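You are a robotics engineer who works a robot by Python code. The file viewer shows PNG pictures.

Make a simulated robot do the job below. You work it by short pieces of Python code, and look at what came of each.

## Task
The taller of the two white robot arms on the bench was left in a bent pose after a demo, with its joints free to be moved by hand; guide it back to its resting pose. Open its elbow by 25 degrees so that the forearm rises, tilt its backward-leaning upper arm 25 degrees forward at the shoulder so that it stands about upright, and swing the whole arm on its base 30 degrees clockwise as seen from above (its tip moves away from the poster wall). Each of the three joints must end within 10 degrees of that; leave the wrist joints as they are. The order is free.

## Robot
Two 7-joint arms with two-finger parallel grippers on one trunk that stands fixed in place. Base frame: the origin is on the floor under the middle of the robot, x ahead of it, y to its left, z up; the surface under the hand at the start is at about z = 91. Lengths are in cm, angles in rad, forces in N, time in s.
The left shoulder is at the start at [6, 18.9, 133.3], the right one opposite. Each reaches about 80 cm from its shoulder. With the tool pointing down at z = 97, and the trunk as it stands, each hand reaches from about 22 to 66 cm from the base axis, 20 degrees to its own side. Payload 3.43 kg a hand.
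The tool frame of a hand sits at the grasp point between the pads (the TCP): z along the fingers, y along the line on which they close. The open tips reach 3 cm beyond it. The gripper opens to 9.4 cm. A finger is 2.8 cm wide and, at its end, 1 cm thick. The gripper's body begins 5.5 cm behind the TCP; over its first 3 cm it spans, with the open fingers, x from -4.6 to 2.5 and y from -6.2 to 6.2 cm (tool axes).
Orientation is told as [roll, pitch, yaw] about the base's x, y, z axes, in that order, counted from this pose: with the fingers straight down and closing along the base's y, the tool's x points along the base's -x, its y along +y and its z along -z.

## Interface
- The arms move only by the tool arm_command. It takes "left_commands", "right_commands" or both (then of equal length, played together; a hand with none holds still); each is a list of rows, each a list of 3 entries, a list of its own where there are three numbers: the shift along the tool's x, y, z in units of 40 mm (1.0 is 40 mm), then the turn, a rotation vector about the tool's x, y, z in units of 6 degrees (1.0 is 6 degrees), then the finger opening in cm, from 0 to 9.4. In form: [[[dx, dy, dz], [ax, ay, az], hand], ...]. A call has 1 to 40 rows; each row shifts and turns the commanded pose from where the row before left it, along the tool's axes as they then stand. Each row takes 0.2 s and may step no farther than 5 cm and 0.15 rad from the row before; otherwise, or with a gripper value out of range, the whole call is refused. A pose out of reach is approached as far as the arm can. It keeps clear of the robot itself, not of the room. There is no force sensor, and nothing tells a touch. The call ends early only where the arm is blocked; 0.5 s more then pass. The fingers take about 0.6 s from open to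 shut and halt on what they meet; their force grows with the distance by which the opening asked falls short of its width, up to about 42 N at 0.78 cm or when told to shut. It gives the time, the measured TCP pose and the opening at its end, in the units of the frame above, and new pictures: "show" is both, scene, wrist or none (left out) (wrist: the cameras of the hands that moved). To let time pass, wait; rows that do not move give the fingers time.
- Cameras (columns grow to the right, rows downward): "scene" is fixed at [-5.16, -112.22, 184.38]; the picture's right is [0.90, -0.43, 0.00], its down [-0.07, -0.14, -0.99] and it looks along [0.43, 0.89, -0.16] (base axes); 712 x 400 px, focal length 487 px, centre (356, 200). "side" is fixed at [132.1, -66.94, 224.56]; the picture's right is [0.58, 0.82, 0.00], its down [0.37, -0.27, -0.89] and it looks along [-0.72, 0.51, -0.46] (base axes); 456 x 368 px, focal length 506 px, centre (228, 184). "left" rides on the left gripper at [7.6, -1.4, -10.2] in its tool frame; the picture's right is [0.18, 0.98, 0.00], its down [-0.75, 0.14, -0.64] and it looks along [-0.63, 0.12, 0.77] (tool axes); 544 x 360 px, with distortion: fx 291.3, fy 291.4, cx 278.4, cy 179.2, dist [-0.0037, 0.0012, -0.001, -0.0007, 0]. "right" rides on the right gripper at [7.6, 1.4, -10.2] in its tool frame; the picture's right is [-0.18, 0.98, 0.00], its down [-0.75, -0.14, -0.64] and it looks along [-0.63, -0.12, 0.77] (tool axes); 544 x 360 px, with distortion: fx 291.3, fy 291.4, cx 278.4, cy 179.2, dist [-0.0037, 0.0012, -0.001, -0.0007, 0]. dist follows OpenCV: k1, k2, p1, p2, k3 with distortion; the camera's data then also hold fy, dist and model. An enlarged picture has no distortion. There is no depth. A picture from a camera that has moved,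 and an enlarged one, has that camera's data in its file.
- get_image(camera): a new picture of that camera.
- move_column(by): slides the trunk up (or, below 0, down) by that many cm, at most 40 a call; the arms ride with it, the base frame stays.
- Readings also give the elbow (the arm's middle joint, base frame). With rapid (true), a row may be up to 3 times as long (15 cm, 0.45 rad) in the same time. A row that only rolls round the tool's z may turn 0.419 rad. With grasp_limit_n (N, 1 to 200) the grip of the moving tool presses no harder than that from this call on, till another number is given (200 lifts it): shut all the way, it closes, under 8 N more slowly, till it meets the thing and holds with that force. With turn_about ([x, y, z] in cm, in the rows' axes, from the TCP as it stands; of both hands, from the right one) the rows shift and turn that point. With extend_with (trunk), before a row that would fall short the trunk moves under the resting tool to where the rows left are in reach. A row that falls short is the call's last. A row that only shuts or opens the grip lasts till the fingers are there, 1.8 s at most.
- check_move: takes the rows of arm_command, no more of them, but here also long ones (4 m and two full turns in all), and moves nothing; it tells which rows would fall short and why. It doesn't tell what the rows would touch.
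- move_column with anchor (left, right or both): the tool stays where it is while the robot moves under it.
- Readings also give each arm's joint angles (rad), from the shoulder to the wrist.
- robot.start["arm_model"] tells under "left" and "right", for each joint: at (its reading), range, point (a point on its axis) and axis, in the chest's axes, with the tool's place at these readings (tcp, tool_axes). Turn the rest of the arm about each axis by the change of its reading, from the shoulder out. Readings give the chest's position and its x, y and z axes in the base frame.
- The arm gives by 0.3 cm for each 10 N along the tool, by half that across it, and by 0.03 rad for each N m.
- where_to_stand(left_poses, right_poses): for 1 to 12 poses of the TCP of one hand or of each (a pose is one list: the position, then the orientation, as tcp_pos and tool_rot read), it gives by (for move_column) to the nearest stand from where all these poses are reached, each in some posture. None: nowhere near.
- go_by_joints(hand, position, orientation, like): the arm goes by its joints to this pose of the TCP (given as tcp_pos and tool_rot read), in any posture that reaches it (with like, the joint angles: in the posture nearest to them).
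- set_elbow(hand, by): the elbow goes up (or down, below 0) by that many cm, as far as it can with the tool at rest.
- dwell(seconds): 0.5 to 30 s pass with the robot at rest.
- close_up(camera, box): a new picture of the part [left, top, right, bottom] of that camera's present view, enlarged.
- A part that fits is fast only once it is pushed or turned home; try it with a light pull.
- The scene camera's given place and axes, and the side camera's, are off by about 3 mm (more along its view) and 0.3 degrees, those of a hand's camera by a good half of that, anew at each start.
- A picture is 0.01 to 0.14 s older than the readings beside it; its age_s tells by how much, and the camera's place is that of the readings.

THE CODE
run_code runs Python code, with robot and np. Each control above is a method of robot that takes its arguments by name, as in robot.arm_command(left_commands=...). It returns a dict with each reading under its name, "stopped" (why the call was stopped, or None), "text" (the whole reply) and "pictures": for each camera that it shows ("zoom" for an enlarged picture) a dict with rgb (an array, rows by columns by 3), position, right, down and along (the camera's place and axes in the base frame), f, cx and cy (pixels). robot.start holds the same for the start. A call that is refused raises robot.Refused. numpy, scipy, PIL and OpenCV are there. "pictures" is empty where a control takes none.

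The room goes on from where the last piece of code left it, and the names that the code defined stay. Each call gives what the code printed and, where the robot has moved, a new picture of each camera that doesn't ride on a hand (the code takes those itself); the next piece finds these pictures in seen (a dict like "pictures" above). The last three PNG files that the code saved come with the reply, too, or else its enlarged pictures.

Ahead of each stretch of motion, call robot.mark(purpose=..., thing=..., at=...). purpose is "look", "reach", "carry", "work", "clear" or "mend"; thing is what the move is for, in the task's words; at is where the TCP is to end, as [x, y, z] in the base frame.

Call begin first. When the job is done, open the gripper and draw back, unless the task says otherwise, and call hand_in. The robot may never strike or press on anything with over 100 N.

Request:
begin()

```text
The code runs in /workdir/runs/start0.
t: 0.0
left_tcp_pos: [39.54, 18.83, 130.78]
left_tool_rot: [0.0, 0.001, -0.001]
left_gripper_width: 9.41
left_joint angles: [0.0, 0.253, -0.141, 2.072, 0.002, 0.956, -0.002]
left_elbow: [15.1, 19.1, 164.05]
right_tcp_pos: [39.52, -18.89, 130.76]
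right_tool_rot: [0.0, 0.003, -0.001]
right_gripper_width: 9.4
right_joint angles: [0.0, 0.243, -0.12, 2.061, 0.0, 0.96, 0.0]
right_elbow: [15.47, -19.13, 163.88]
trunk travel left (down, up): [-90.5, 8.5]
chest position: [0.16, 0.1, 133.2]
chest axes: [[1.0, 0.0, -0.0012], [0.0, 1.0, 0.0], [0.0012, 0.0, 1.0]]
at 0 s; pictures: scene, side
```

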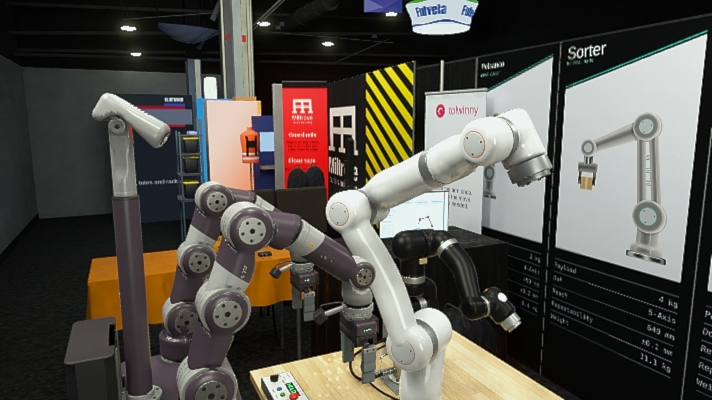

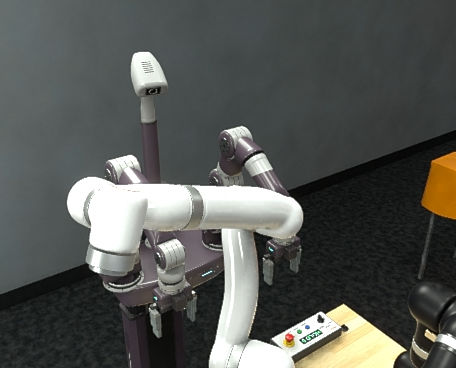

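```python
import numpy as np, json
from PIL import Image
print(robot.start.keys())
print(robot.start['arm_model'])
print(robot.start['text'])
P={}
for c in ['scene','side','left','right']:
    r=robot.get_image(camera=c)
    p=r['pictures'][c]; P[c]=p
    print(c,{k:v for k,v in p.items() if k!='rgb'})
Image.fromarray(P['scene']['rgb']).resize((1424,800),Image.LANCZOS).save('scene.png')
Image.fromarray(P['left']['rgb']).resize((1088,720),Image.LANCZOS).save('left.png')
Image.fromarray(P['right']['rgb']).resize((1088,720),Image.LANCZOS).save('right.png')
```

```text
dict_keys(['stopped', 'text', 't', 'left_tcp_pos', 'left_tool_rot', 'left_gripper_width', 'left_joint angles', 'left_elbow', 'right_tcp_pos', 'right_tool_rot', 'right_gripper_width', 'right_joint angles', 'right_elbow', 'trunk travel left (down, up)', 'chest position', 'chest axes', 'pictures', 'arm_model'])
{'left': {'at': [0.00052, 0.25377, -0.14155, 2.07153, 0.00157, 0.95714, -0.00192], 'range': [[-2.25147, 2.25147], [-0.31416, 2.70526], [-0.45379, 1.65806], [0.03491, 2.56563], [-2.86234, 2.86234], [-2.00713, 0.95993], [-3.00197, 3.00197]], 'point': [[5.85, 18.88, -9.95], [5.84, 18.88, 0.05], [9.8, 18.89, 15.42], [15.0, 18.89, 30.81], [24.08, 18.89, 28.69], [39.14, 18.9, 18.13], [39.16, 18.89, 11.13]], 'axis': [[-0.0012, 0.0, 1.0], [-0.0006, 1.0, 0.0], [-0.0006, 1.0, 0.0], [-0.0006, 1.0, 0.0], [-0.8188, -0.0004, 0.5741], [-0.0014, 1.0, -0.0012], [-0.0021, 0.0012, 1.0]], 'slides': [False, False, False, False, False, False, False], 'tcp': [39.18, 18.88, -2.37], 'tool_axes': [[-1.0, 0.0005, -0.0021], [0.0005, 1.0, -0.0012], [0.0021, -0.0012, -1.0]]}, 'right': {'at': [0.0, 0.24173, -0.12113, 2.06071, 0.0, 0.95993, 0.0], 'range': [[-2.25147, 2.25147], [-0.31416, 2.70526], [-0.45379, 1.65806], [0.03491, 2.56563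], [-2.86234, 2.86234], [-2.00713, 0.95993], [-3.00197, 3.00197]], 'point': [[5.85, -18.88, -9.95], [5.84, -18.88, 0.05], [9.62, -18.88, 15.47], [14.95, -18.88, 30.82], [24.03, -18.88, 28.71], [39.12, -18.88, 18.18], [39.13, -18.88, 11.18]], 'axis': [[0.0012, 0.0, -1.0], [0.0001, 1.0, 0.0], [0.0001, 1.0, 0.0], [0.0001, 1.0, 0.0], [0.8201, 0.0, -0.5723], [0.0, 1.0, 0.0], [0.0015, 0.0, -1.0]], 'slides': [False, False, False, False, False, False, False], 'tcp': [39.15, -18.89, -2.32], 'tool_axes': [[-1.0, 0.0, -0.0015], [0.0, 1.0, 0.0], [0.0015, 0.0, -1.0]]}}
t: 0.0
left_tcp_pos: [39.54, 18.83, 130.78]
left_tool_rot: [0.0, 0.001, -0.001]
left_gripper_width: 9.41
left_joint angles: [0.0, 0.253, -0.141, 2.072, 0.002, 0.956, -0.002]
left_elbow: [15.1, 19.1, 164.05]
right_tcp_pos: [39.52, -18.89, 130.76]
right_tool_rot: [0.0, 0.003, -0.001]
right_gripper_width: 9.4
right_joint angles: [0.0, 0.243, -0.12, 2.061, 0.0, 0.96, 0.0]
right_elbow: [15.47, -19.13, 163.88]
trunk travel left (down, up): [-90.5, 8.5]
chest position: [0.16, 0.1, 133.2]
chest axes: [[1.0, 0.0, -0.0012], [0.0, 1.0, 0.0], [0.0012, 0.0, 1.0]]
scene {'position': array([  -5.16, -112.22,  184.38]), 'right': array([ 0.9024, -0.4309,  0.    ]), 'down': array([-0.069 , -0.1444, -0.9871]), 'along': array([ 0.4253,  0.8908, -0.1601]), 'f': 487.1, 'cx': 356.0, 'cy': 200.0, 'age_s': 0.022}
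side {'position': array([132.1 , -66.94, 224.56]), 'right': array([0.5783, 0.8158, 0.    ]), 'down': array([ 0.3747, -0.2657, -0.8883]), 'along': array([-0.7246,  0.5137, -0.4593]), 'f': 505.5, 'cx': 228.0, 'cy': 184.0, 'age_s': 0.032}
left {'position': array([ 31.89,  17.55, 140.93]), 'right': array([-0.1839,  0.9829, -0.0016]), 'down': array([0.754 , 0.1421, 0.6413]), 'along': array([ 0.6306,  0.1167, -0.7673]), 'f': 291.3, 'cx': 278.4, 'cy': 179.2, 'fy': 291.4, 'dist': array([-0.0037,  0.0012, -0.001 , -0.0007,  0.    ]), 'model': 'radial', 'age_s': 0.026}
right {'position': array([ 31.97, -17.4 , 141.11]), 'right': array([0.184 , 0.9829, 0.    ]), 'down': array([ 0.7537, -0.141 ,  0.6419]), 'along': array([ 0.6309, -0.1181, -0.7668]), 'f': 291.3, 'cx': 278.4, 'cy': 179.2, 'fy': 291.4, 'dist': array([-0.0037,  0.0012, -0.001 , -0.0007,  0.    ]), 'model': 'radial', 'age_s': 0.042}
at 0 s; pictures: scene.png, left.png, right.png
```

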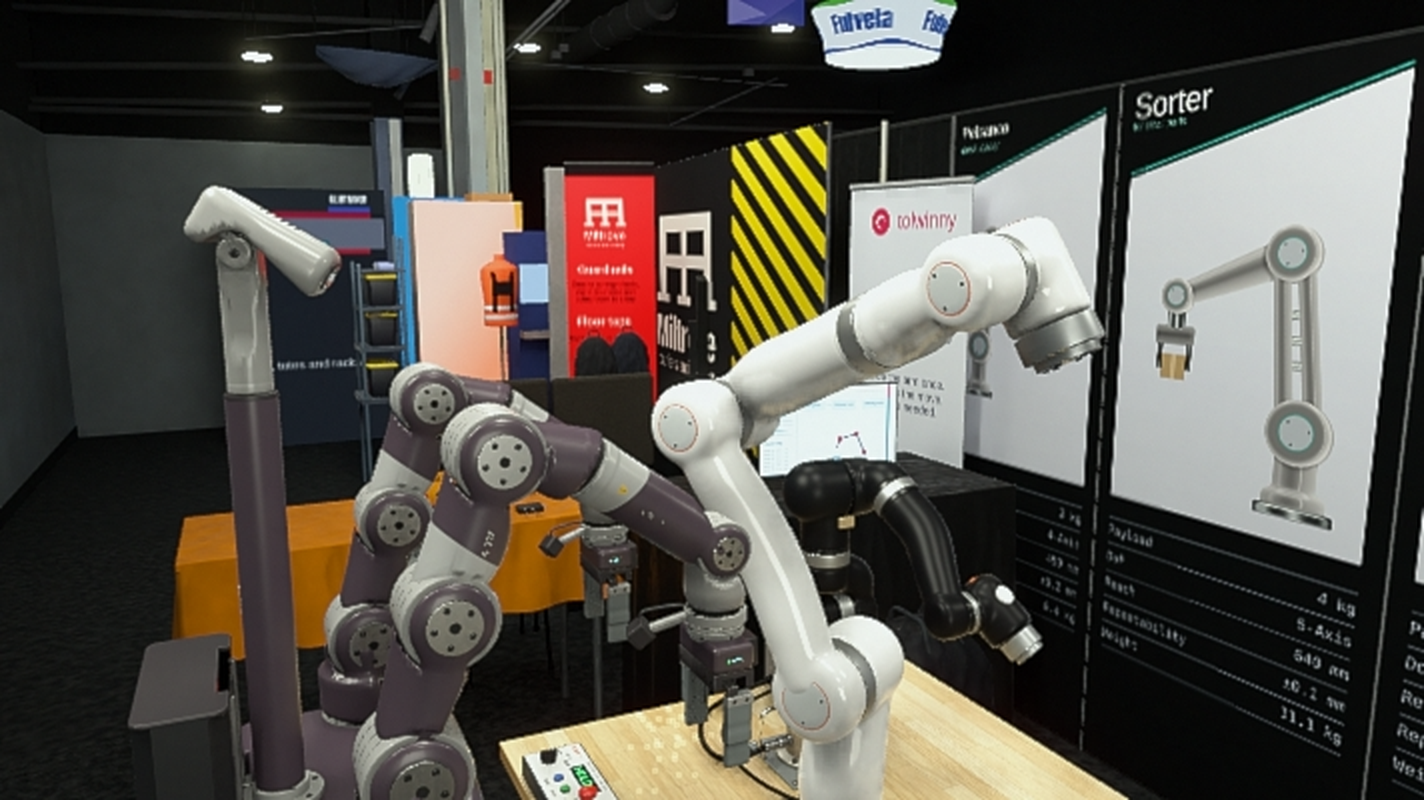

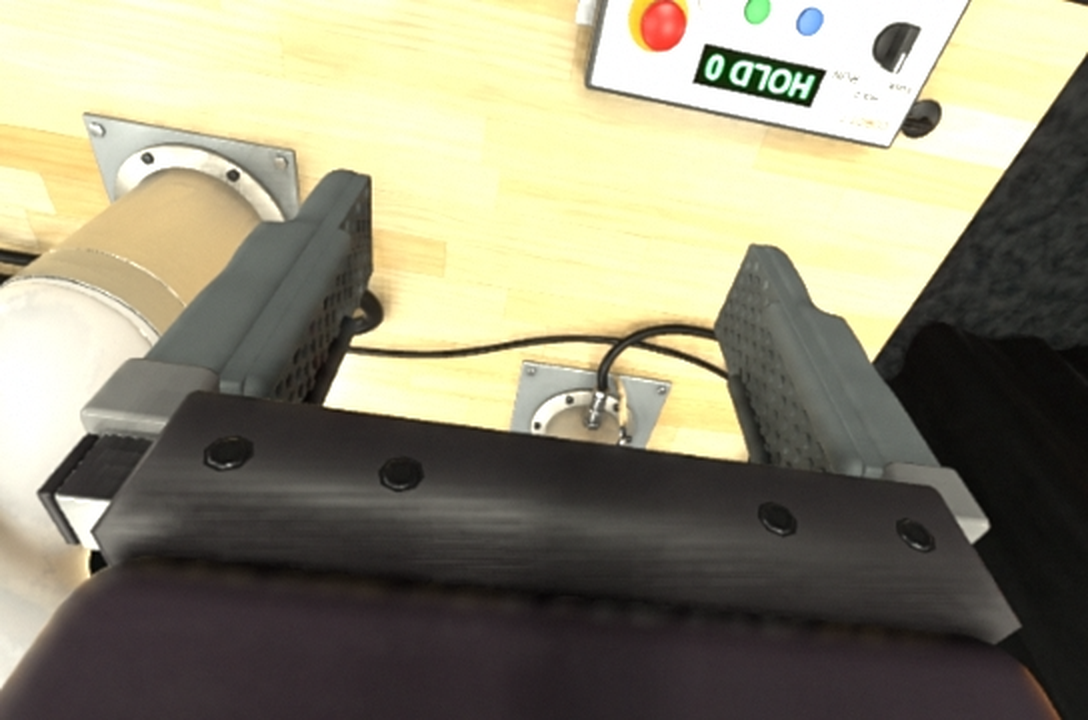

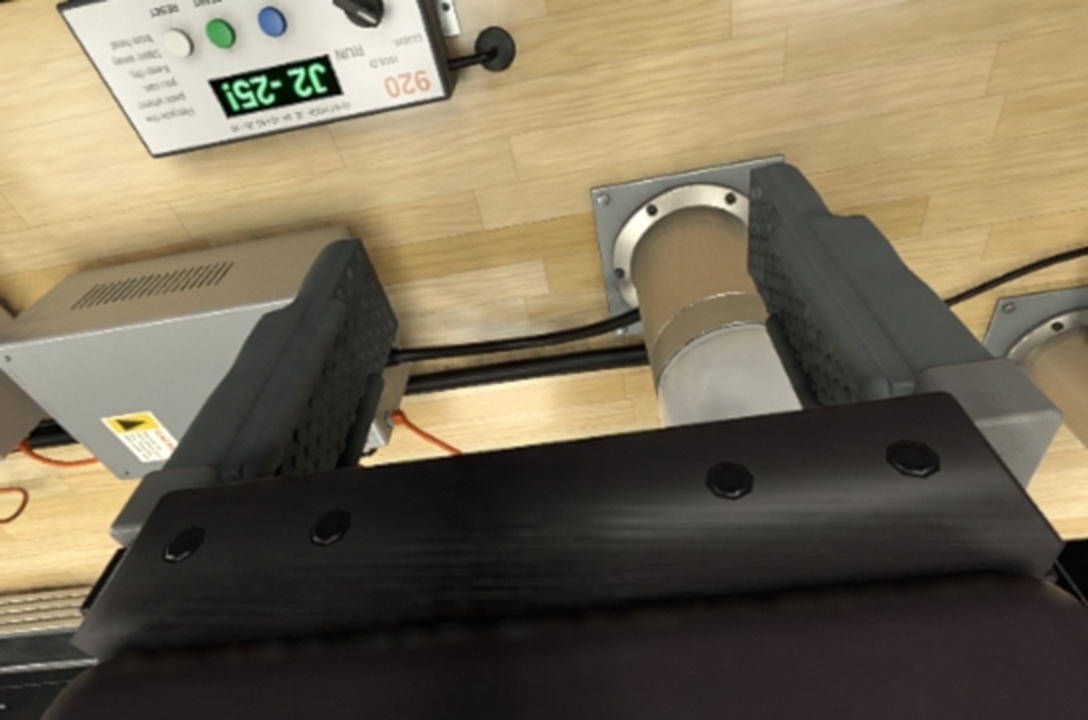

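```python
def zoom(cam,box,name=None,rot=False):
    r=robot.close_up(camera=cam,box=box)
    p=r['pictures']['zoom']
    im=Image.fromarray(p['rgb'])
    if rot: im=im.rotate(180)
    if name: im.save(name)
    print(cam,box,p['rgb'].shape,{k:v for k,v in p.items() if k!='rgb'})
    return p
Z1=zoom('right',[10,0,270,100],'a.png',True)
Z2=zoom('scene',[310,90,570,400],'b.png')
Z3=zoom('side',[50,150,330,368],'c.png')
```

```text
right [10, 0, 270, 100] (358, 544, 3) {'position': array([ 31.97, -17.4 , 141.11]), 'right': array([0.184 , 0.9829, 0.    ]), 'down': array([ 0.7537, -0.141 ,  0.6419]), 'along': array([ 0.6309, -0.1181, -0.7668]), 'f': 609.4, 'cx': 561.3, 'cy': 386.8, 'age_s': 0.042}
scene [310, 90, 570, 400] (400, 712, 3) {'position': array([  -5.16, -112.22,  184.38]), 'right': array([ 0.9024, -0.4309,  0.    ]), 'down': array([-0.069 , -0.1444, -0.9871]), 'along': array([ 0.4253,  0.8908, -0.1601]), 'f': 628.5, 'cx': 252.6, 'cy': 141.9, 'age_s': 0.022}
side [50, 150, 330, 368] (368, 456, 3) {'position': array([132.1 , -66.94, 224.56]), 'right': array([0.5783, 0.8158, 0.    ]), 'down': array([ 0.3747, -0.2657, -0.8883]), 'along': array([-0.7246,  0.5137, -0.4593]), 'f': 823.3, 'cx': 289.9, 'cy': 68.3, 'age_s': 0.032}
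at 0 s; pictures: a.png, b.png, c.png
```

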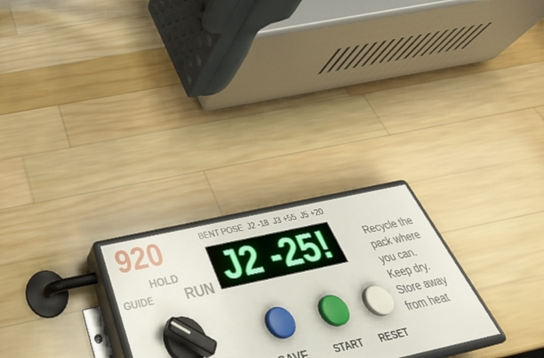

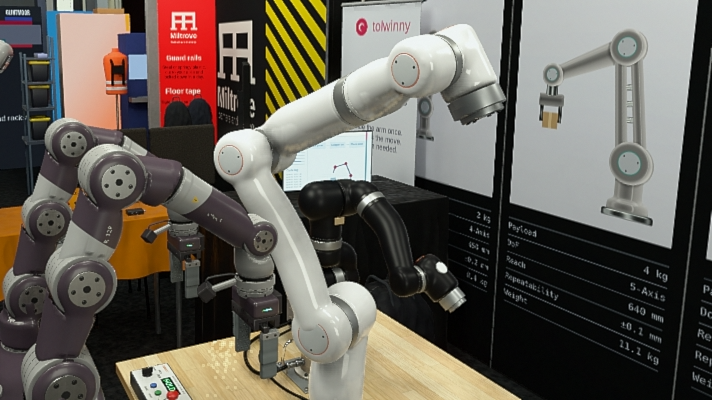

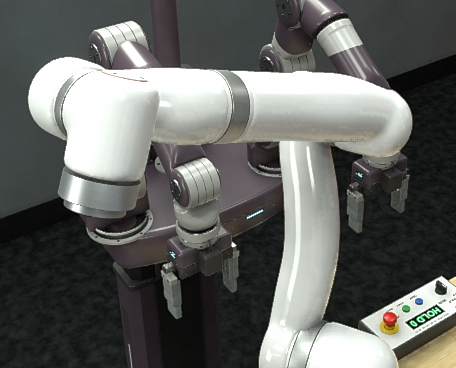

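```python
Z1=zoom('right',[130,0,240,60],'a.png',True)
Z2=zoom('left',[290,0,500,90],'b.png',True)
Z3=zoom('right',[0,80,240,340],'c.png',True)
```

```text
right [130, 0, 240, 60] (358, 544, 3) {'position': array([ 31.97, -17.4 , 141.11]), 'right': array([0.184 , 0.9829, 0.    ]), 'down': array([ 0.7537, -0.141 ,  0.6419]), 'along': array([ 0.6309, -0.1181, -0.7668]), 'f': 1441.0, 'cx': 733.4, 'cy': 914.7, 'age_s': 0.042}
left [290, 0, 500, 90] (358, 544, 3) {'position': array([ 31.89,  17.55, 140.93]), 'right': array([-0.1839,  0.9829, -0.0016]), 'down': array([0.754 , 0.1421, 0.6413]), 'along': array([ 0.6306,  0.1167, -0.7673]), 'f': 752.2, 'cx': -30.2, 'cy': 477.4, 'age_s': 0.026}
right [0, 80, 240, 340] (358, 544, 3) {'position': array([ 31.97, -17.4 , 141.11]), 'right': array([0.184 , 0.9829, 0.    ]), 'down': array([ 0.7537, -0.141 ,  0.6419]), 'along': array([ 0.6309, -0.1181, -0.7668]), 'f': 400.6, 'cx': 385.9, 'cy': 136.1, 'age_s': 0.042}
at 0 s; pictures: a.png, b.png, c.png
```

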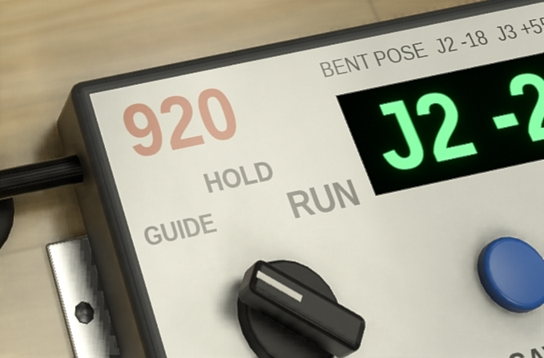

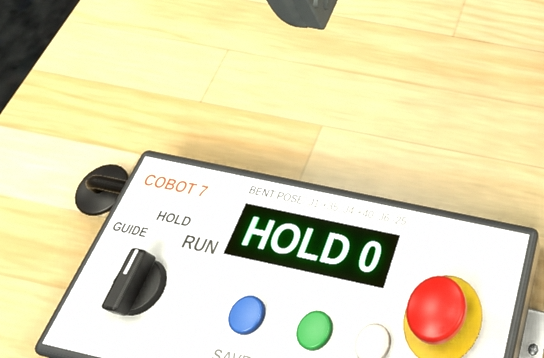

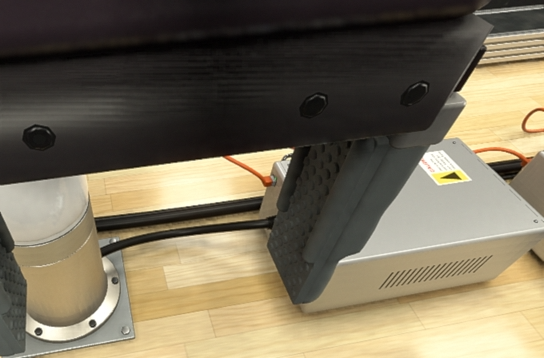

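```python
ZS={}
ZS['sh']=zoom('scene',[350,295,490,400],'a.png')
ZS['el']=zoom('scene',[310,160,450,260],'b.png')
ZS['wr']=zoom('scene',[410,100,570,200],'c.png')
```

```text
scene [350, 295, 490, 400] (400, 712, 3) {'position': array([  -5.16, -112.22,  184.38]), 'right': array([ 0.9024, -0.4309,  0.    ]), 'down': array([-0.069 , -0.1444, -0.9871]), 'along': array([ 0.4253,  0.8908, -0.1601]), 'f': 1855.5, 'cx': 112.2, 'cy': -361.9, 'age_s': 0.022}
scene [310, 160, 450, 260] (400, 712, 3) {'position': array([  -5.16, -112.22,  184.38]), 'right': array([ 0.9024, -0.4309,  0.    ]), 'down': array([-0.069 , -0.1444, -0.9871]), 'along': array([ 0.4253,  0.8908, -0.1601]), 'f': 1948.3, 'cx': 260.0, 'cy': 160.0, 'age_s': 0.022}
scene [410, 100, 570, 200] (400, 712, 3) {'position': array([  -5.16, -112.22,  184.38]), 'right': array([ 0.9024, -0.4309,  0.    ]), 'down': array([-0.069 , -0.1444, -0.9871]), 'along': array([ 0.4253,  0.8908, -0.1601]), 'f': 1948.3, 'cx': -180.0, 'cy': 400.0, 'age_s': 0.022}
at 0 s; pictures: a.png, b.png, c.png
```

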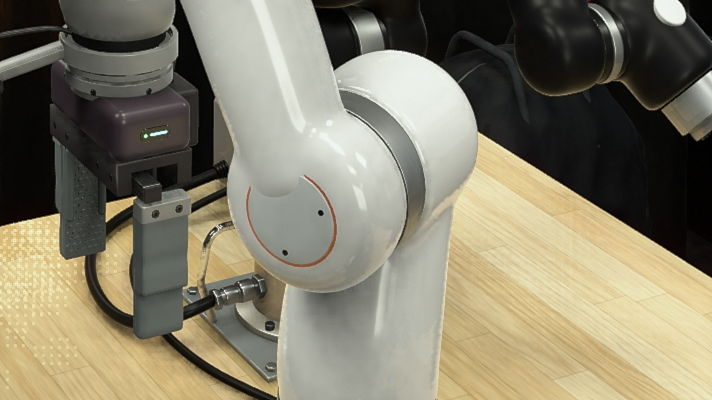

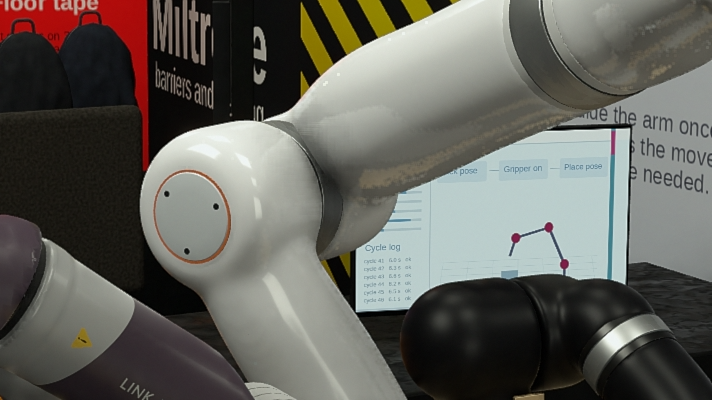

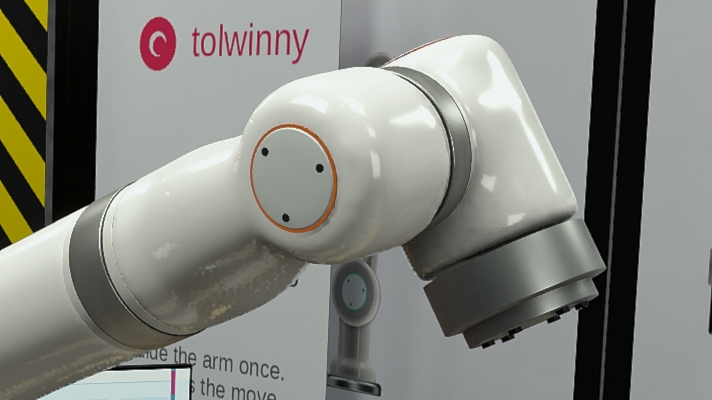

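```python
ZD={}
ZD['sh']=zoom('side',[180,258,320,368],'a.png')
ZD['el']=zoom('side',[180,165,320,275],'b.png')
ZD['wr']=zoom('side',[55,165,205,285],'c.png')
```

```text
side [180, 258, 320, 368] (368, 456, 3) {'position': array([132.1 , -66.94, 224.56]), 'right': array([0.5783, 0.8158, 0.    ]), 'down': array([ 0.3747, -0.2657, -0.8883]), 'along': array([-0.7246,  0.5137, -0.4593]), 'f': 1646.6, 'cx': 156.3, 'cy': -231.3, 'age_s': 0.032}
side [180, 165, 320, 275] (368, 456, 3) {'position': array([132.1 , -66.94, 224.56]), 'right': array([0.5783, 0.8158, 0.    ]), 'down': array([ 0.3747, -0.2657, -0.8883]), 'along': array([-0.7246,  0.5137, -0.4593]), 'f': 1646.6, 'cx': 156.3, 'cy': 66.7, 'age_s': 0.032}
side [55, 165, 205, 285] (368, 456, 3) {'position': array([132.1 , -66.94, 224.56]), 'right': array([0.5783, 0.8158, 0.    ]), 'down': array([ 0.3747, -0.2657, -0.8883]), 'along': array([-0.7246,  0.5137, -0.4593]), 'f': 1536.8, 'cx': 525.9, 'cy': 59.4, 'age_s': 0.032}
at 0 s; pictures: a.png, b.png, c.png
```

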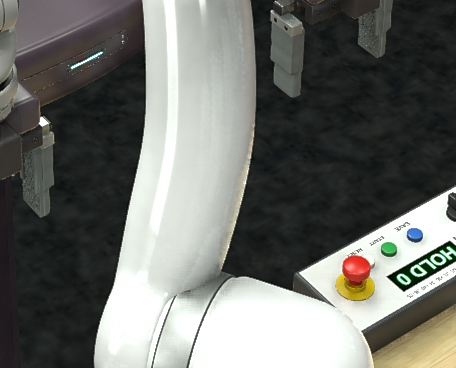

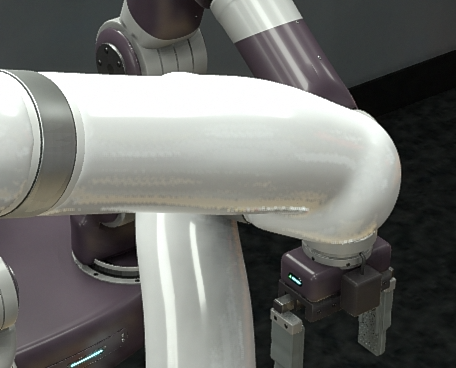

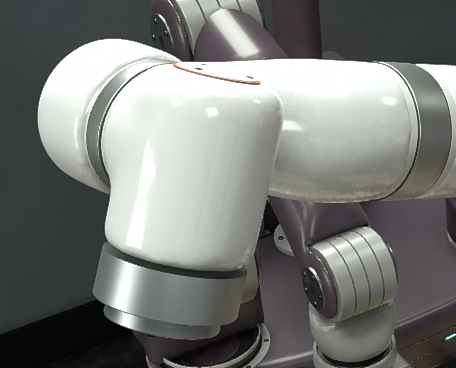

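```python
import cv2
def ray(p,u,v):
    if 'dist' in p and p.get('dist') is not None:
        K=np.array([[p['f'],0,p['cx']],[0,p.get('fy',p['f']),p['cy']],[0,0,1]])
        x,y=cv2.undistortPoints(np.array([[[u,v]]],float),K,np.array(p['dist'],float))[0,0]
    else:
        x=(u-p['cx'])/p['f']; y=(v-p['cy'])/p['f']
    d=x*np.array(p['right'])+y*np.array(p['down'])+np.array(p['along'])
    return np.array(p['position'],float),d/np.linalg.norm(d)
def tri(*rs):
    A=np.zeros((3,3));b=np.zeros(3)
    for o,d in rs:
        M=np.eye(3)-np.outer(d,d);A+=M;b+=M@o
    X=np.linalg.solve(A,b)
    return X,[float(np.linalg.norm(np.cross(X-o,d))) for o,d in rs]
def onz(r,z):
    o,d=r;return o+d*(z-o[2])/d[2]
def proj(p,X):
    X=np.atleast_2d(X)-np.array(p['position'])
    z=X@np.array(p['along'])
    return np.c_[p['cx']+p['f']*(X@np.array(p['right']))/z,p['cy']+p['f']*(X@np.array(p['down']))/z]
np.set_printoptions(precision=2,suppress=True,linewidth=150)
print(tri(ray(P['left'],42,56.5),ray(P['right'],295.5,94)))
print(tri(ray(P['left'],148.5,75),ray(P['right'],391.5,77.5)))
print('elbow-ish',tri(ray(P['scene'],339,213),ray(P['side'],235,215)))
print('band',tri(ray(ZS['wr'],125,268),ray(ZD['wr'],415,133)))
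print('flange',tri(ray(ZS['wr'],530,305),ray(ZD['wr'],165,310)))
print('shoulder band',tri(ray(ZS['sh'],360,170),ray(ZD['sh'],205,355)))
ZL=zoom('left',[20,40,180,145],'a.png')
ZR=zoom('right',[270,60,430,215],'b.png')
ZR2=zoom('right',[460,110,544,200],'c.png')
```

```text
(array([ 54.33, -18.41,  90.61]), [0.04989304616342808, 0.0498930461634238])
(array([54.45, -1.36, 90.34]), [0.033164313881110144, 0.033164313881099965])
elbow-ish (array([ 43.48,  -1.86, 160.38]), [1.281797099330139, 1.2817970993301255])
band (array([ 56.6 , -22.31, 174.15]), [0.192422799260666, 0.19242279926063552])
flange (array([ 65.1 , -43.55, 173.96]), [0.044970504051189186, 0.044970504051154124])
shoulder band (array([ 61.16, -12.22, 128.56]), [0.13374246996552414, 0.13374246996553416])
left [20, 40, 180, 145] (358, 544, 3) {'position': array([ 31.89,  17.55, 140.93]), 'right': array([-0.18,  0.98, -0.  ]), 'down': array([0.75, 0.14, 0.64]), 'along': array([ 0.63,  0.12, -0.77]), 'f': 989.4, 'cx': 877.9, 'cy': 472.9, 'age_s': 0.026}
right [270, 60, 430, 215] (358, 544, 3) {'position': array([ 31.97, -17.4 , 141.11]), 'right': array([0.18, 0.98, 0.  ]), 'down': array([ 0.75, -0.14,  0.64]), 'along': array([ 0.63, -0.12, -0.77]), 'f': 673.0, 'cx': 106.1, 'cy': 275.3, 'age_s': 0.042}
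right [460, 110, 544, 200] (358, 544, 3) {'position': array([ 31.97, -17.4 , 141.11]), 'right': array([0.18, 0.98, 0.  ]), 'down': array([ 0.75, -0.14,  0.64]), 'along': array([ 0.63, -0.12, -0.77]), 'f': 1156.0, 'cx': -569.9, 'cy': 274.5, 'age_s': 0.042}
at 0 s; pictures: a.png, b.png, c.png
```

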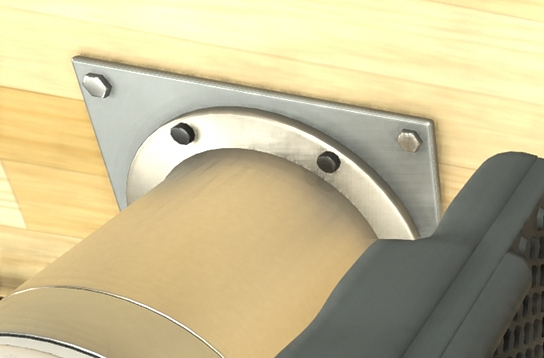

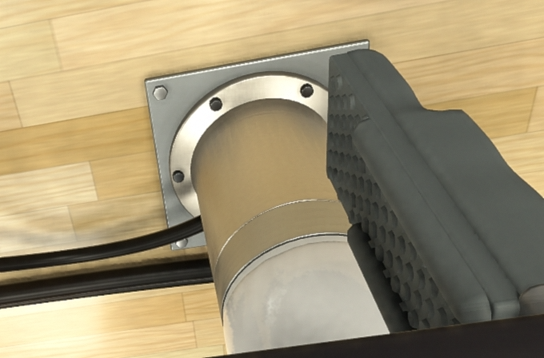

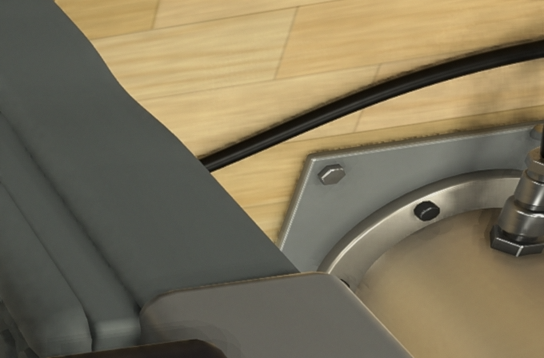

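```python
for uv in [(146,79),(369,41),(171,250)]:
    print(onz(ray(ZR,*uv),90.5))
for uv in [(72,57),(431,120)]:
    print(onz(ray(ZL,*uv),90.5))
CAP={}
CAP['sh']=zoom('scene',[401-35,353-33,401+35,353+33],'a.png')
CAP['el']=zoom('scene',[339-35,213-33,339+35,213+33],'b.png')
CAP['wr']=zoom('scene',[474-35,144-33,474+35,144+33],'c.png')
def ringpts(p):
    a=p['rgb'].astype(float)
    m=(a[...,0]-a[...,2]>55)&(a[...,0]-a[...,1]>35)
    v,u=np.nonzero(m)
    k=np.hypot(u-356,v-200)<95
    return np.c_[u[k],v[k]].astype(float)
for k,p in CAP.items():
    pts=ringpts(p); e=cv2.fitEllipse(pts.astype(np.float32)); print(k,len(pts),e)
```

```text
[ 54.35 -18.39  90.5 ]
[54.48 -1.3  90.5 ]
[ 71.66 -18.55  90.5 ]
[ 54.46 -18.66  90.5 ]
[54.42 -1.6  90.5 ]
scene [366, 320, 436, 386] (400, 712, 3) {'position': array([  -5.16, -112.22,  184.38]), 'right': array([ 0.9 , -0.43,  0.  ]), 'down': array([-0.07, -0.14, -0.99]), 'along': array([ 0.43,  0.89, -0.16]), 'f': 2952.0, 'cx': 83.3, 'cy': -727.3, 'age_s': 0.022}
scene [304, 180, 374, 246] (400, 712, 3) {'position': array([  -5.16, -112.22,  184.38]), 'right': array([ 0.9 , -0.43,  0.  ]), 'down': array([-0.07, -0.14, -0.99]), 'along': array([ 0.43,  0.89, -0.16]), 'f': 2952.0, 'cx': 459.0, 'cy': 121.2, 'age_s': 0.022}
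scene [439, 111, 509, 177] (400, 712, 3) {'position': array([  -5.16, -112.22,  184.38]), 'right': array([ 0.9 , -0.43,  0.  ]), 'down': array([-0.07, -0.14, -0.99]), 'along': array([ 0.43,  0.89, -0.16]), 'f': 2952.0, 'cx': -359.2, 'cy': 539.4, 'age_s': 0.022}
sh 1263 ((367.59149169921875, 193.62806701660156), (126.60032653808594, 166.8263397216797), 146.06512451171875)
el 1460 ((354.8366394042969, 206.09864807128906), (112.08428955078125, 142.40756225585938), 162.833984375)
wr 2157 ((357.4793395996094, 203.11322021484375), (125.65741729736328, 161.8475799560547), 167.89059448242188)
at 0 s; pictures: a.png, b.png, c.png
```

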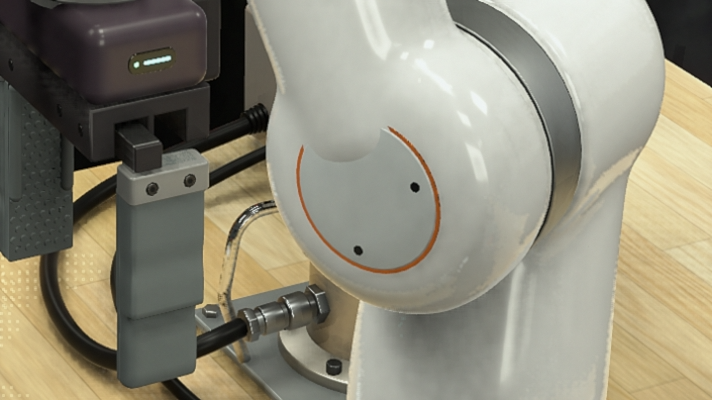

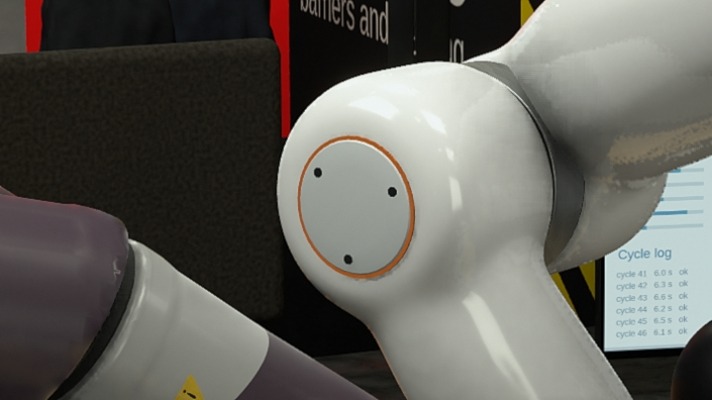

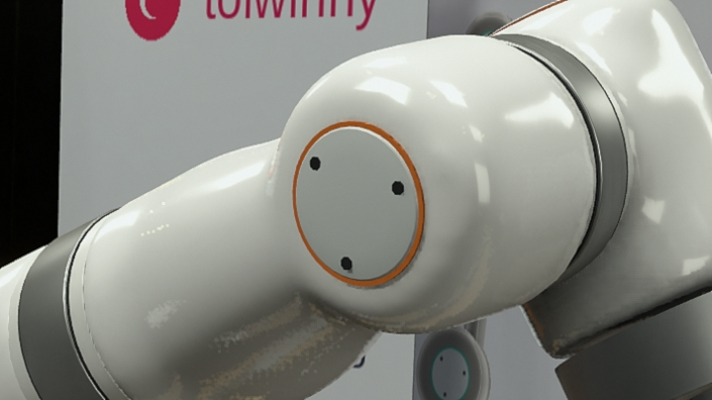

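```python
from scipy.optimize import least_squares
def fitring(p,pts,D=100):
    ds=np.array([ray(p,u,v)[1] for u,v in pts[::3]])
    o=np.array(p['position'])
    d0=ds.mean(0); d0/=np.linalg.norm(d0)
    def res(x):
        yaw,pit,u,v,r=x
        n=np.array([np.cos(yaw)*np.cos(pit),np.sin(yaw)*np.cos(pit),np.sin(pit)])
        c=ray(p,u,v)[1]*D
        X=ds*((c@n)/(ds@n))[:,None]
        return np.linalg.norm(X-c,axis=1)-r
    s=least_squares(res,[np.radians(30),0,pts[:,0].mean(),pts[:,1].mean(),2.5],loss='soft_l1',f_scale=0.05)
    return np.degrees(s.x[:2]),s.x[2:],np.std(s.fun)
RC={}
for k,p in CAP.items():
    RC[k]=fitring(p,ringpts(p)); print(k,RC[k], ray(p,*RC[k][1][:2])[1])
```

```text
sh (array([30.21, -0.33]), array([366.5 , 193.49,   2.57]), np.float64(0.037389149167616216)) [ 0.47  0.76 -0.44]
el (array([30.45, -0.02]), array([354.5 , 206.76,   2.38]), np.float64(0.08686662505987756)) [ 0.39  0.9  -0.19]
wr (array([11.08,  7.89]), array([356.14, 203.57,   2.64]), np.float64(0.053430595960929764)) [ 0.63  0.78 -0.05]
at 0 s; pictures: none, as the robot has not moved
```

```python
B=np.array([63.0,-10.0,0]); psi0=np.radians(-60)
def axes(psi): return np.array([np.cos(psi),np.sin(psi),0]),np.array([-np.sin(psi),np.cos(psi),0])
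er,en=axes(psi0); ez=np.array([0,0,1.])
def loc(X,psi=psi0):
    a,b=axes(psi); X=np.array(X)-B; return np.array([X@a,X@b,X[2]])
def wor(l,psi=psi0):
    a,b=axes(psi); return B+l[0]*a+l[1]*b+l[2]*ez
def onplane(r,p0,n):
    o,d=r; return o+d*((p0-o)@n)/(d@n)
r=ray(CAP['sh'],366.5,193.5); X=onplane(r,B,er); print('sh cap',X,loc(X),np.linalg.norm(X-r[0]))
r=ray(CAP['el'],354.5,206.8)
for off in [-12,-13,-14,-15,-16]:
    X=onplane(r,B+off*en,en); print(off,'el cap',X,loc(X),np.linalg.norm(X-r[0]))
print('band',loc([56.6,-22.3,174.15]), 'fl',loc([65.1,-43.55,173.96]))
ZD2=zoom('side',[60,160,320,368],'a.png')
ZS2=zoom('scene',[320,180,470,400],'b.png')
Image.fromarray(ZD2['rgb']).resize((1368,1104),Image.LANCZOS).save('a.png')
Image.fromarray(ZS2['rgb']).resize((1424,800),Image.LANCZOS).save('b.png')
```

```text
sh cap [ 53.97 -15.21 127.94] [ -0.   -10.42 127.94] 126.85677811670699
-12 el cap [ 43.47  -0.16 160.93] [-18.29 -12.   160.93] 124.38105673507287
-13 el cap [ 42.97  -1.31 161.17] [-17.54 -13.   161.17] 123.11365076329422
-14 el cap [ 42.47  -2.45 161.41] [-16.8  -14.   161.41] 121.84624479151555
-15 el cap [ 41.98  -3.59 161.65] [-16.06 -15.   161.65] 120.57883881973684
-16 el cap [ 41.48  -4.73 161.89] [-15.32 -16.   161.89] 119.31143284795819
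band [  7.45 -11.69 174.15] fl [ 30.11 -14.96 173.96]
side [60, 160, 320, 368] (368, 456, 3) {'position': array([132.1 , -66.94, 224.56]), 'right': array([0.58, 0.82, 0.  ]), 'down': array([ 0.37, -0.27, -0.89]), 'along': array([-0.72,  0.51, -0.46]), 'f': 886.6, 'cx': 294.6, 'cy': 45.3, 'age_s': 0.032}
scene [320, 180, 470, 400] (400, 712, 3) {'position': array([  -5.16, -112.22,  184.38]), 'right': array([ 0.9 , -0.43,  0.  ]), 'down': array([-0.07, -0.14, -0.99]), 'along': array([ 0.43,  0.89, -0.16]), 'f': 885.6, 'cx': 285.1, 'cy': 36.4, 'age_s': 0.022}
at 0 s; pictures: a.png, b.png
```

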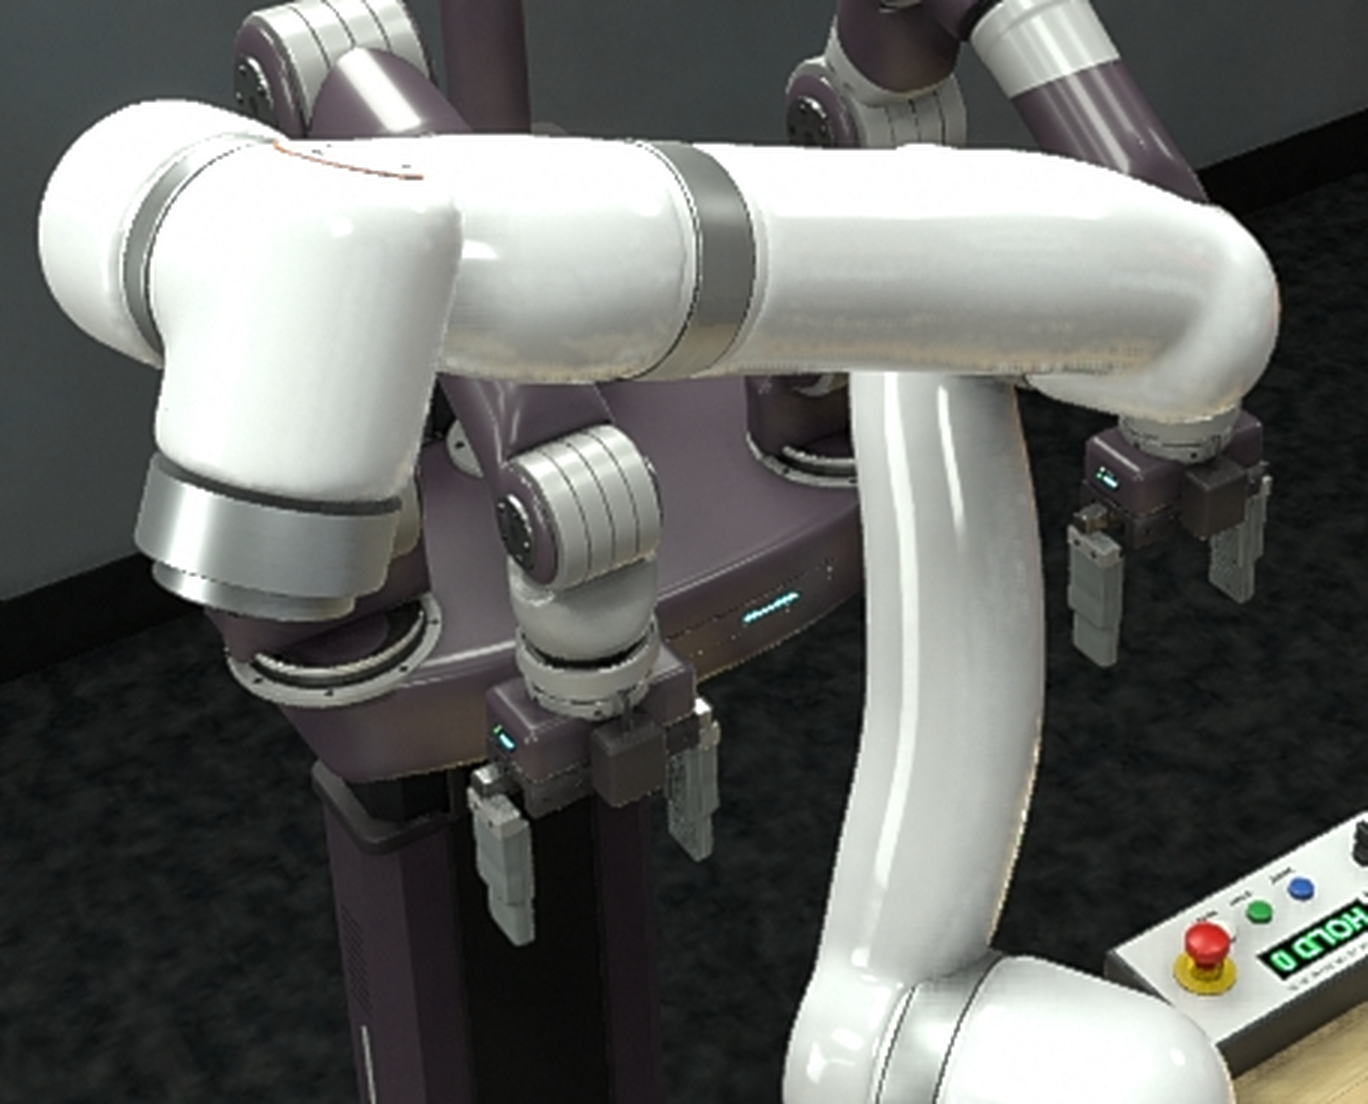

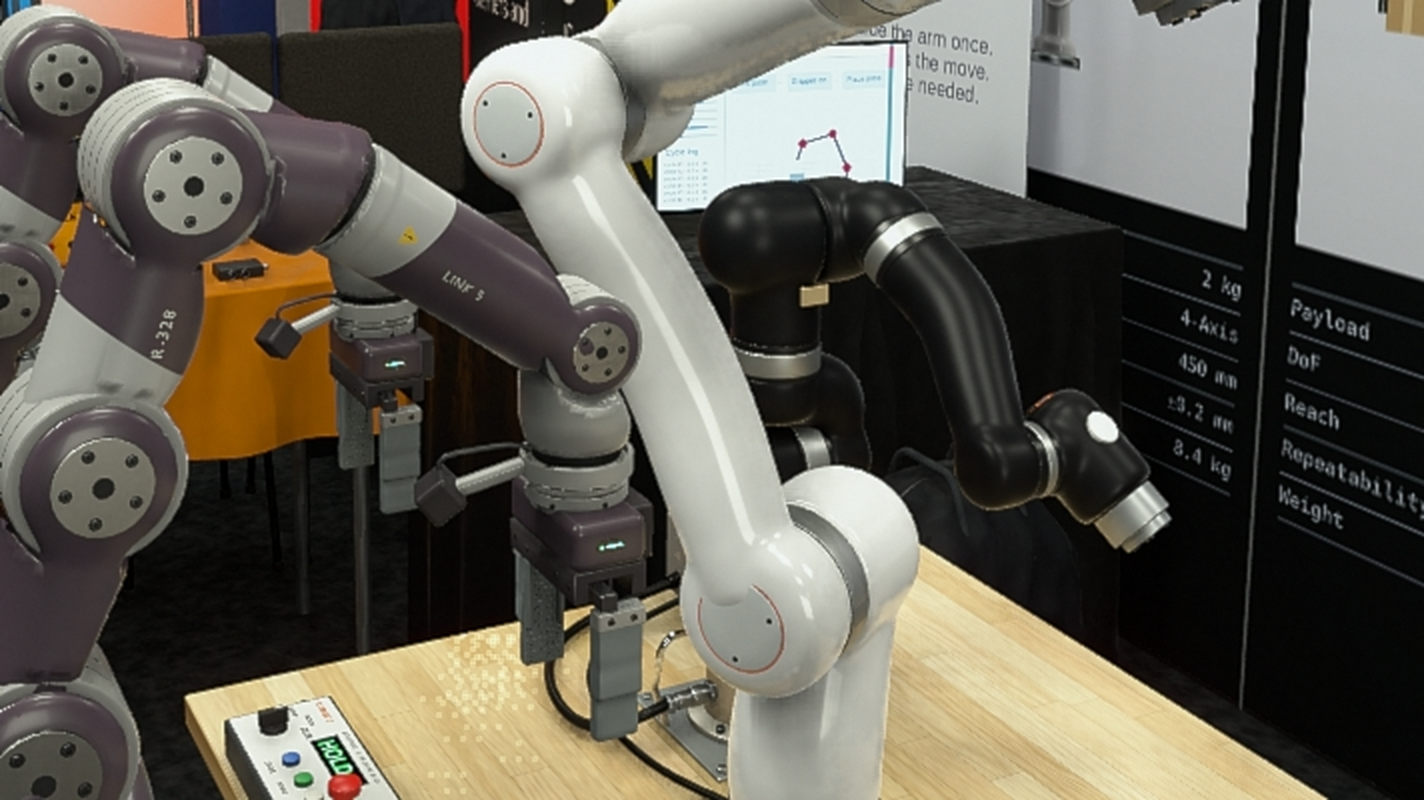

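```python
FS=zoom('scene',[345,125,465,215],'a.png')
FD=zoom('side',[170,165,310,250],'b.png')
from PIL import ImageDraw
def grid(p,name,s=2,step=50,pts=None):
    im=Image.fromarray(p['rgb']).resize((p['rgb'].shape[1]*s,p['rgb'].shape[0]*s),Image.LANCZOS)
    d=ImageDraw.Draw(im)
    if step:
        for x in range(0,p['rgb'].shape[1],step):
            d.line([(x*s,0),(x*s,8)],fill=(0,255,255)); d.text((x*s+2,8),str(x),fill=(0,255,255))
        for y in range(0,p['rgb'].shape[0],step):
            d.line([(0,y*s),(8,y*s)],fill=(0,255,255)); d.text((10,y*s),str(y),fill=(0,255,255))
    if pts is not None:
        for u,v in pts:
            d.ellipse([(u+.5)*s-1.5,(v+.5)*s-1.5,(u+.5)*s+1.5,(v+.5)*s+1.5],fill=(255,0,0))
    im.save(name)
grid(FS,'a.png'); grid(FD,'b.png')
```

```text
scene [345, 125, 465, 215] (400, 712, 3) {'position': array([  -5.16, -112.22,  184.38]), 'right': array([ 0.9 , -0.43,  0.  ]), 'down': array([-0.07, -0.14, -0.99]), 'along': array([ 0.43,  0.89, -0.16]), 'f': 2164.8, 'cx': 138.2, 'cy': 333.3, 'age_s': 0.022}
side [170, 165, 310, 250] (368, 456, 3) {'position': array([132.1 , -66.94, 224.56]), 'right': array([0.58, 0.82, 0.  ]), 'down': array([ 0.37, -0.27, -0.89]), 'along': array([-0.72,  0.51, -0.46]), 'f': 1646.6, 'cx': 188.9, 'cy': 107.5, 'age_s': 0.032}
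at 0 s; pictures: a.png, b.png
```

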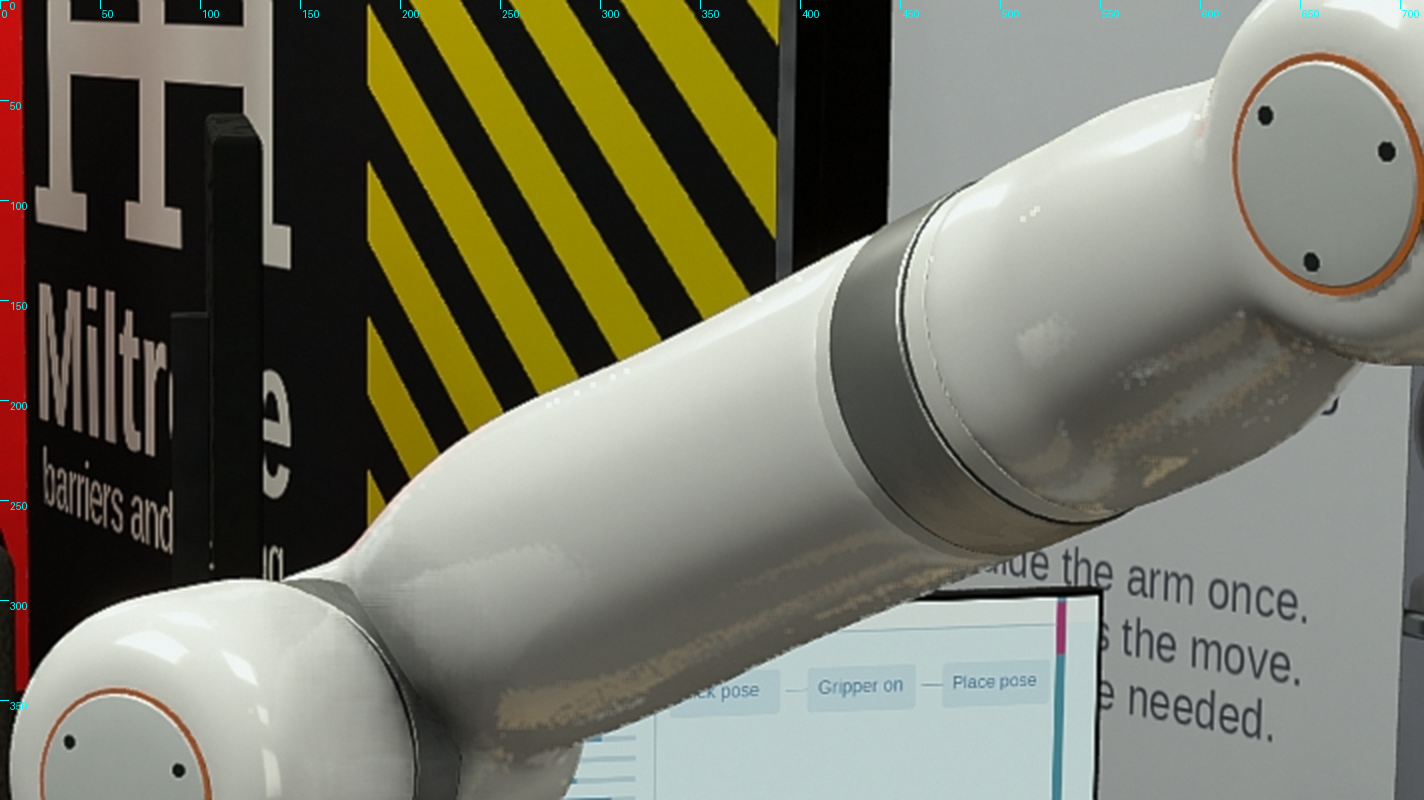

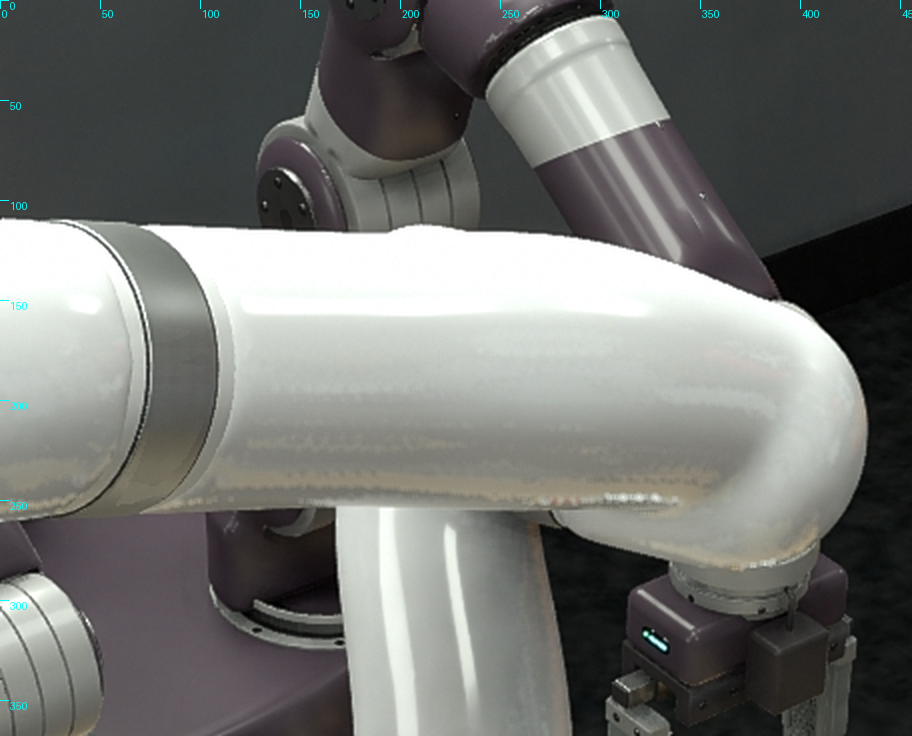

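```python
from scipy.ndimage import map_coordinates
def refine(p,uv,nrm,w=4):
    g=p['rgb'].astype(float)
    nrm=np.array(nrm,float); nrm/=np.linalg.norm(nrm)
    t=np.arange(-w,w+.01,.25); tt=np.array([-nrm[1],nrm[0]])
    prof=0
    for k in (-1,0,1):
        q=np.array(uv)[None]+t[:,None]*nrm+k*tt
        prof=prof+np.stack([map_coordinates(g[...,c],[q[:,1],q[:,0]],order=1) for c in range(3)],1)
    gr=np.linalg.norm(prof[4:]-prof[:-4],axis=1)
    return np.array(uv)+t[2:-2][gr.argmax()]*nrm+0.5
fs_top=[(230,219),(255,205),(285,191),(320,175),(350,161),(380,146),(410,131),(450,108)]
fs_bot=[(300,368),(330,356),(360,342),(390,327),(420,313),(450,300),(530,270)]
fd_top=[(60,111),(90,113),(120,114),(160,115),(190,116),(245,116),(280,118),(310,123),(340,133)]
fd_bot=[(50,257),(90,255),(130,254),(160,253),(200,253),(240,254)]
R_f=[ray(FS,*refine(FS,u,(0.45,0.9))) for u in fs_top+fs_bot]+[ray(FD,*refine(FD,u,(0,1))) for u in fd_top+fd_bot]
def tubefit(R,curve,x0,ts):
    def res(x):
        C,rad=curve(x,ts); out=[]
        for o,d in R:
            out.append((np.linalg.norm(np.cross(C-o,d),axis=1)-rad).min())
        return np.array(out)
    s=least_squares(res,x0); return s
def cf(x,ts):
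    t=ts/10
    n=x[0]+x[1]*t+x[2]*t*t; z=x[3]+x[4]*t+x[5]*t*t
    return np.array([wor((a,b,c)) for a,b,c in zip(ts,n,z)]), x[6]+x[7]*t
s=tubefit(R_f,cf,[-8,-4,0,170,5,0,4.3,0],np.linspace(-16,14,200)); print(s.x,s.fun)
xf=s.x
for r_ in [-12,-8,-4,0,4,8]:
    C,rad=cf(xf,np.array([r_])); print(C[0],loc(C[0]),rad)
# upper arm
us=[(268,115),(281,133),(318,207),(330,243),(343,275),(322,100),(345,133),(370,185),(385,225),(393,250)]
ud=[(284,135),(287,165),(289,200),(288.5,233),(283,273),(277,305),(339,135),(344,160),(347.5,200),(347,240),(341.5,277),(333,305)]
usr=[refine(ZS2,u,(0.9,-0.45),5) for u in us]; udr=[refine(ZD2,u,(1,0),3) for u in ud]
grid(ZS2,'a.png',pts=np.array(usr)-.5); grid(ZD2,'b.png',s=3,pts=np.array(udr)-.5)
```

```text
[ -9.14  -4.27  -1.08 170.69   4.3   -0.25   4.52  -0.17] [-0.05  0.04 -0.05 -0.15 -0.15 -0.11 -0.05  0.04 -0.09  0.06  0.05 -0.02 -0.02 -0.01  0.    0.14  0.06  0.05 -0.   -0.01  0.2   0.17 -0.14  0.
  0.18 -0.17 -0.02 -0.06 -0.02  0.11]
[ 52.17  -2.4  165.17] [-12.    -5.58 165.17] [4.73]
[ 53.44  -6.28 167.09] [ -8.    -6.42 167.09] [4.66]
[ 54.41 -10.34 168.93] [ -4.    -7.6  168.93] [4.59]
[ 55.09 -14.57 170.69] [ -0.    -9.14 170.69] [4.52]
[ 55.46 -18.97 172.38] [  4.   -11.02 172.38] [4.45]
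[ 55.53 -23.55 173.98] [  8.   -13.24 173.98] [4.38]
at 0 s; pictures: a.png, b.png
```

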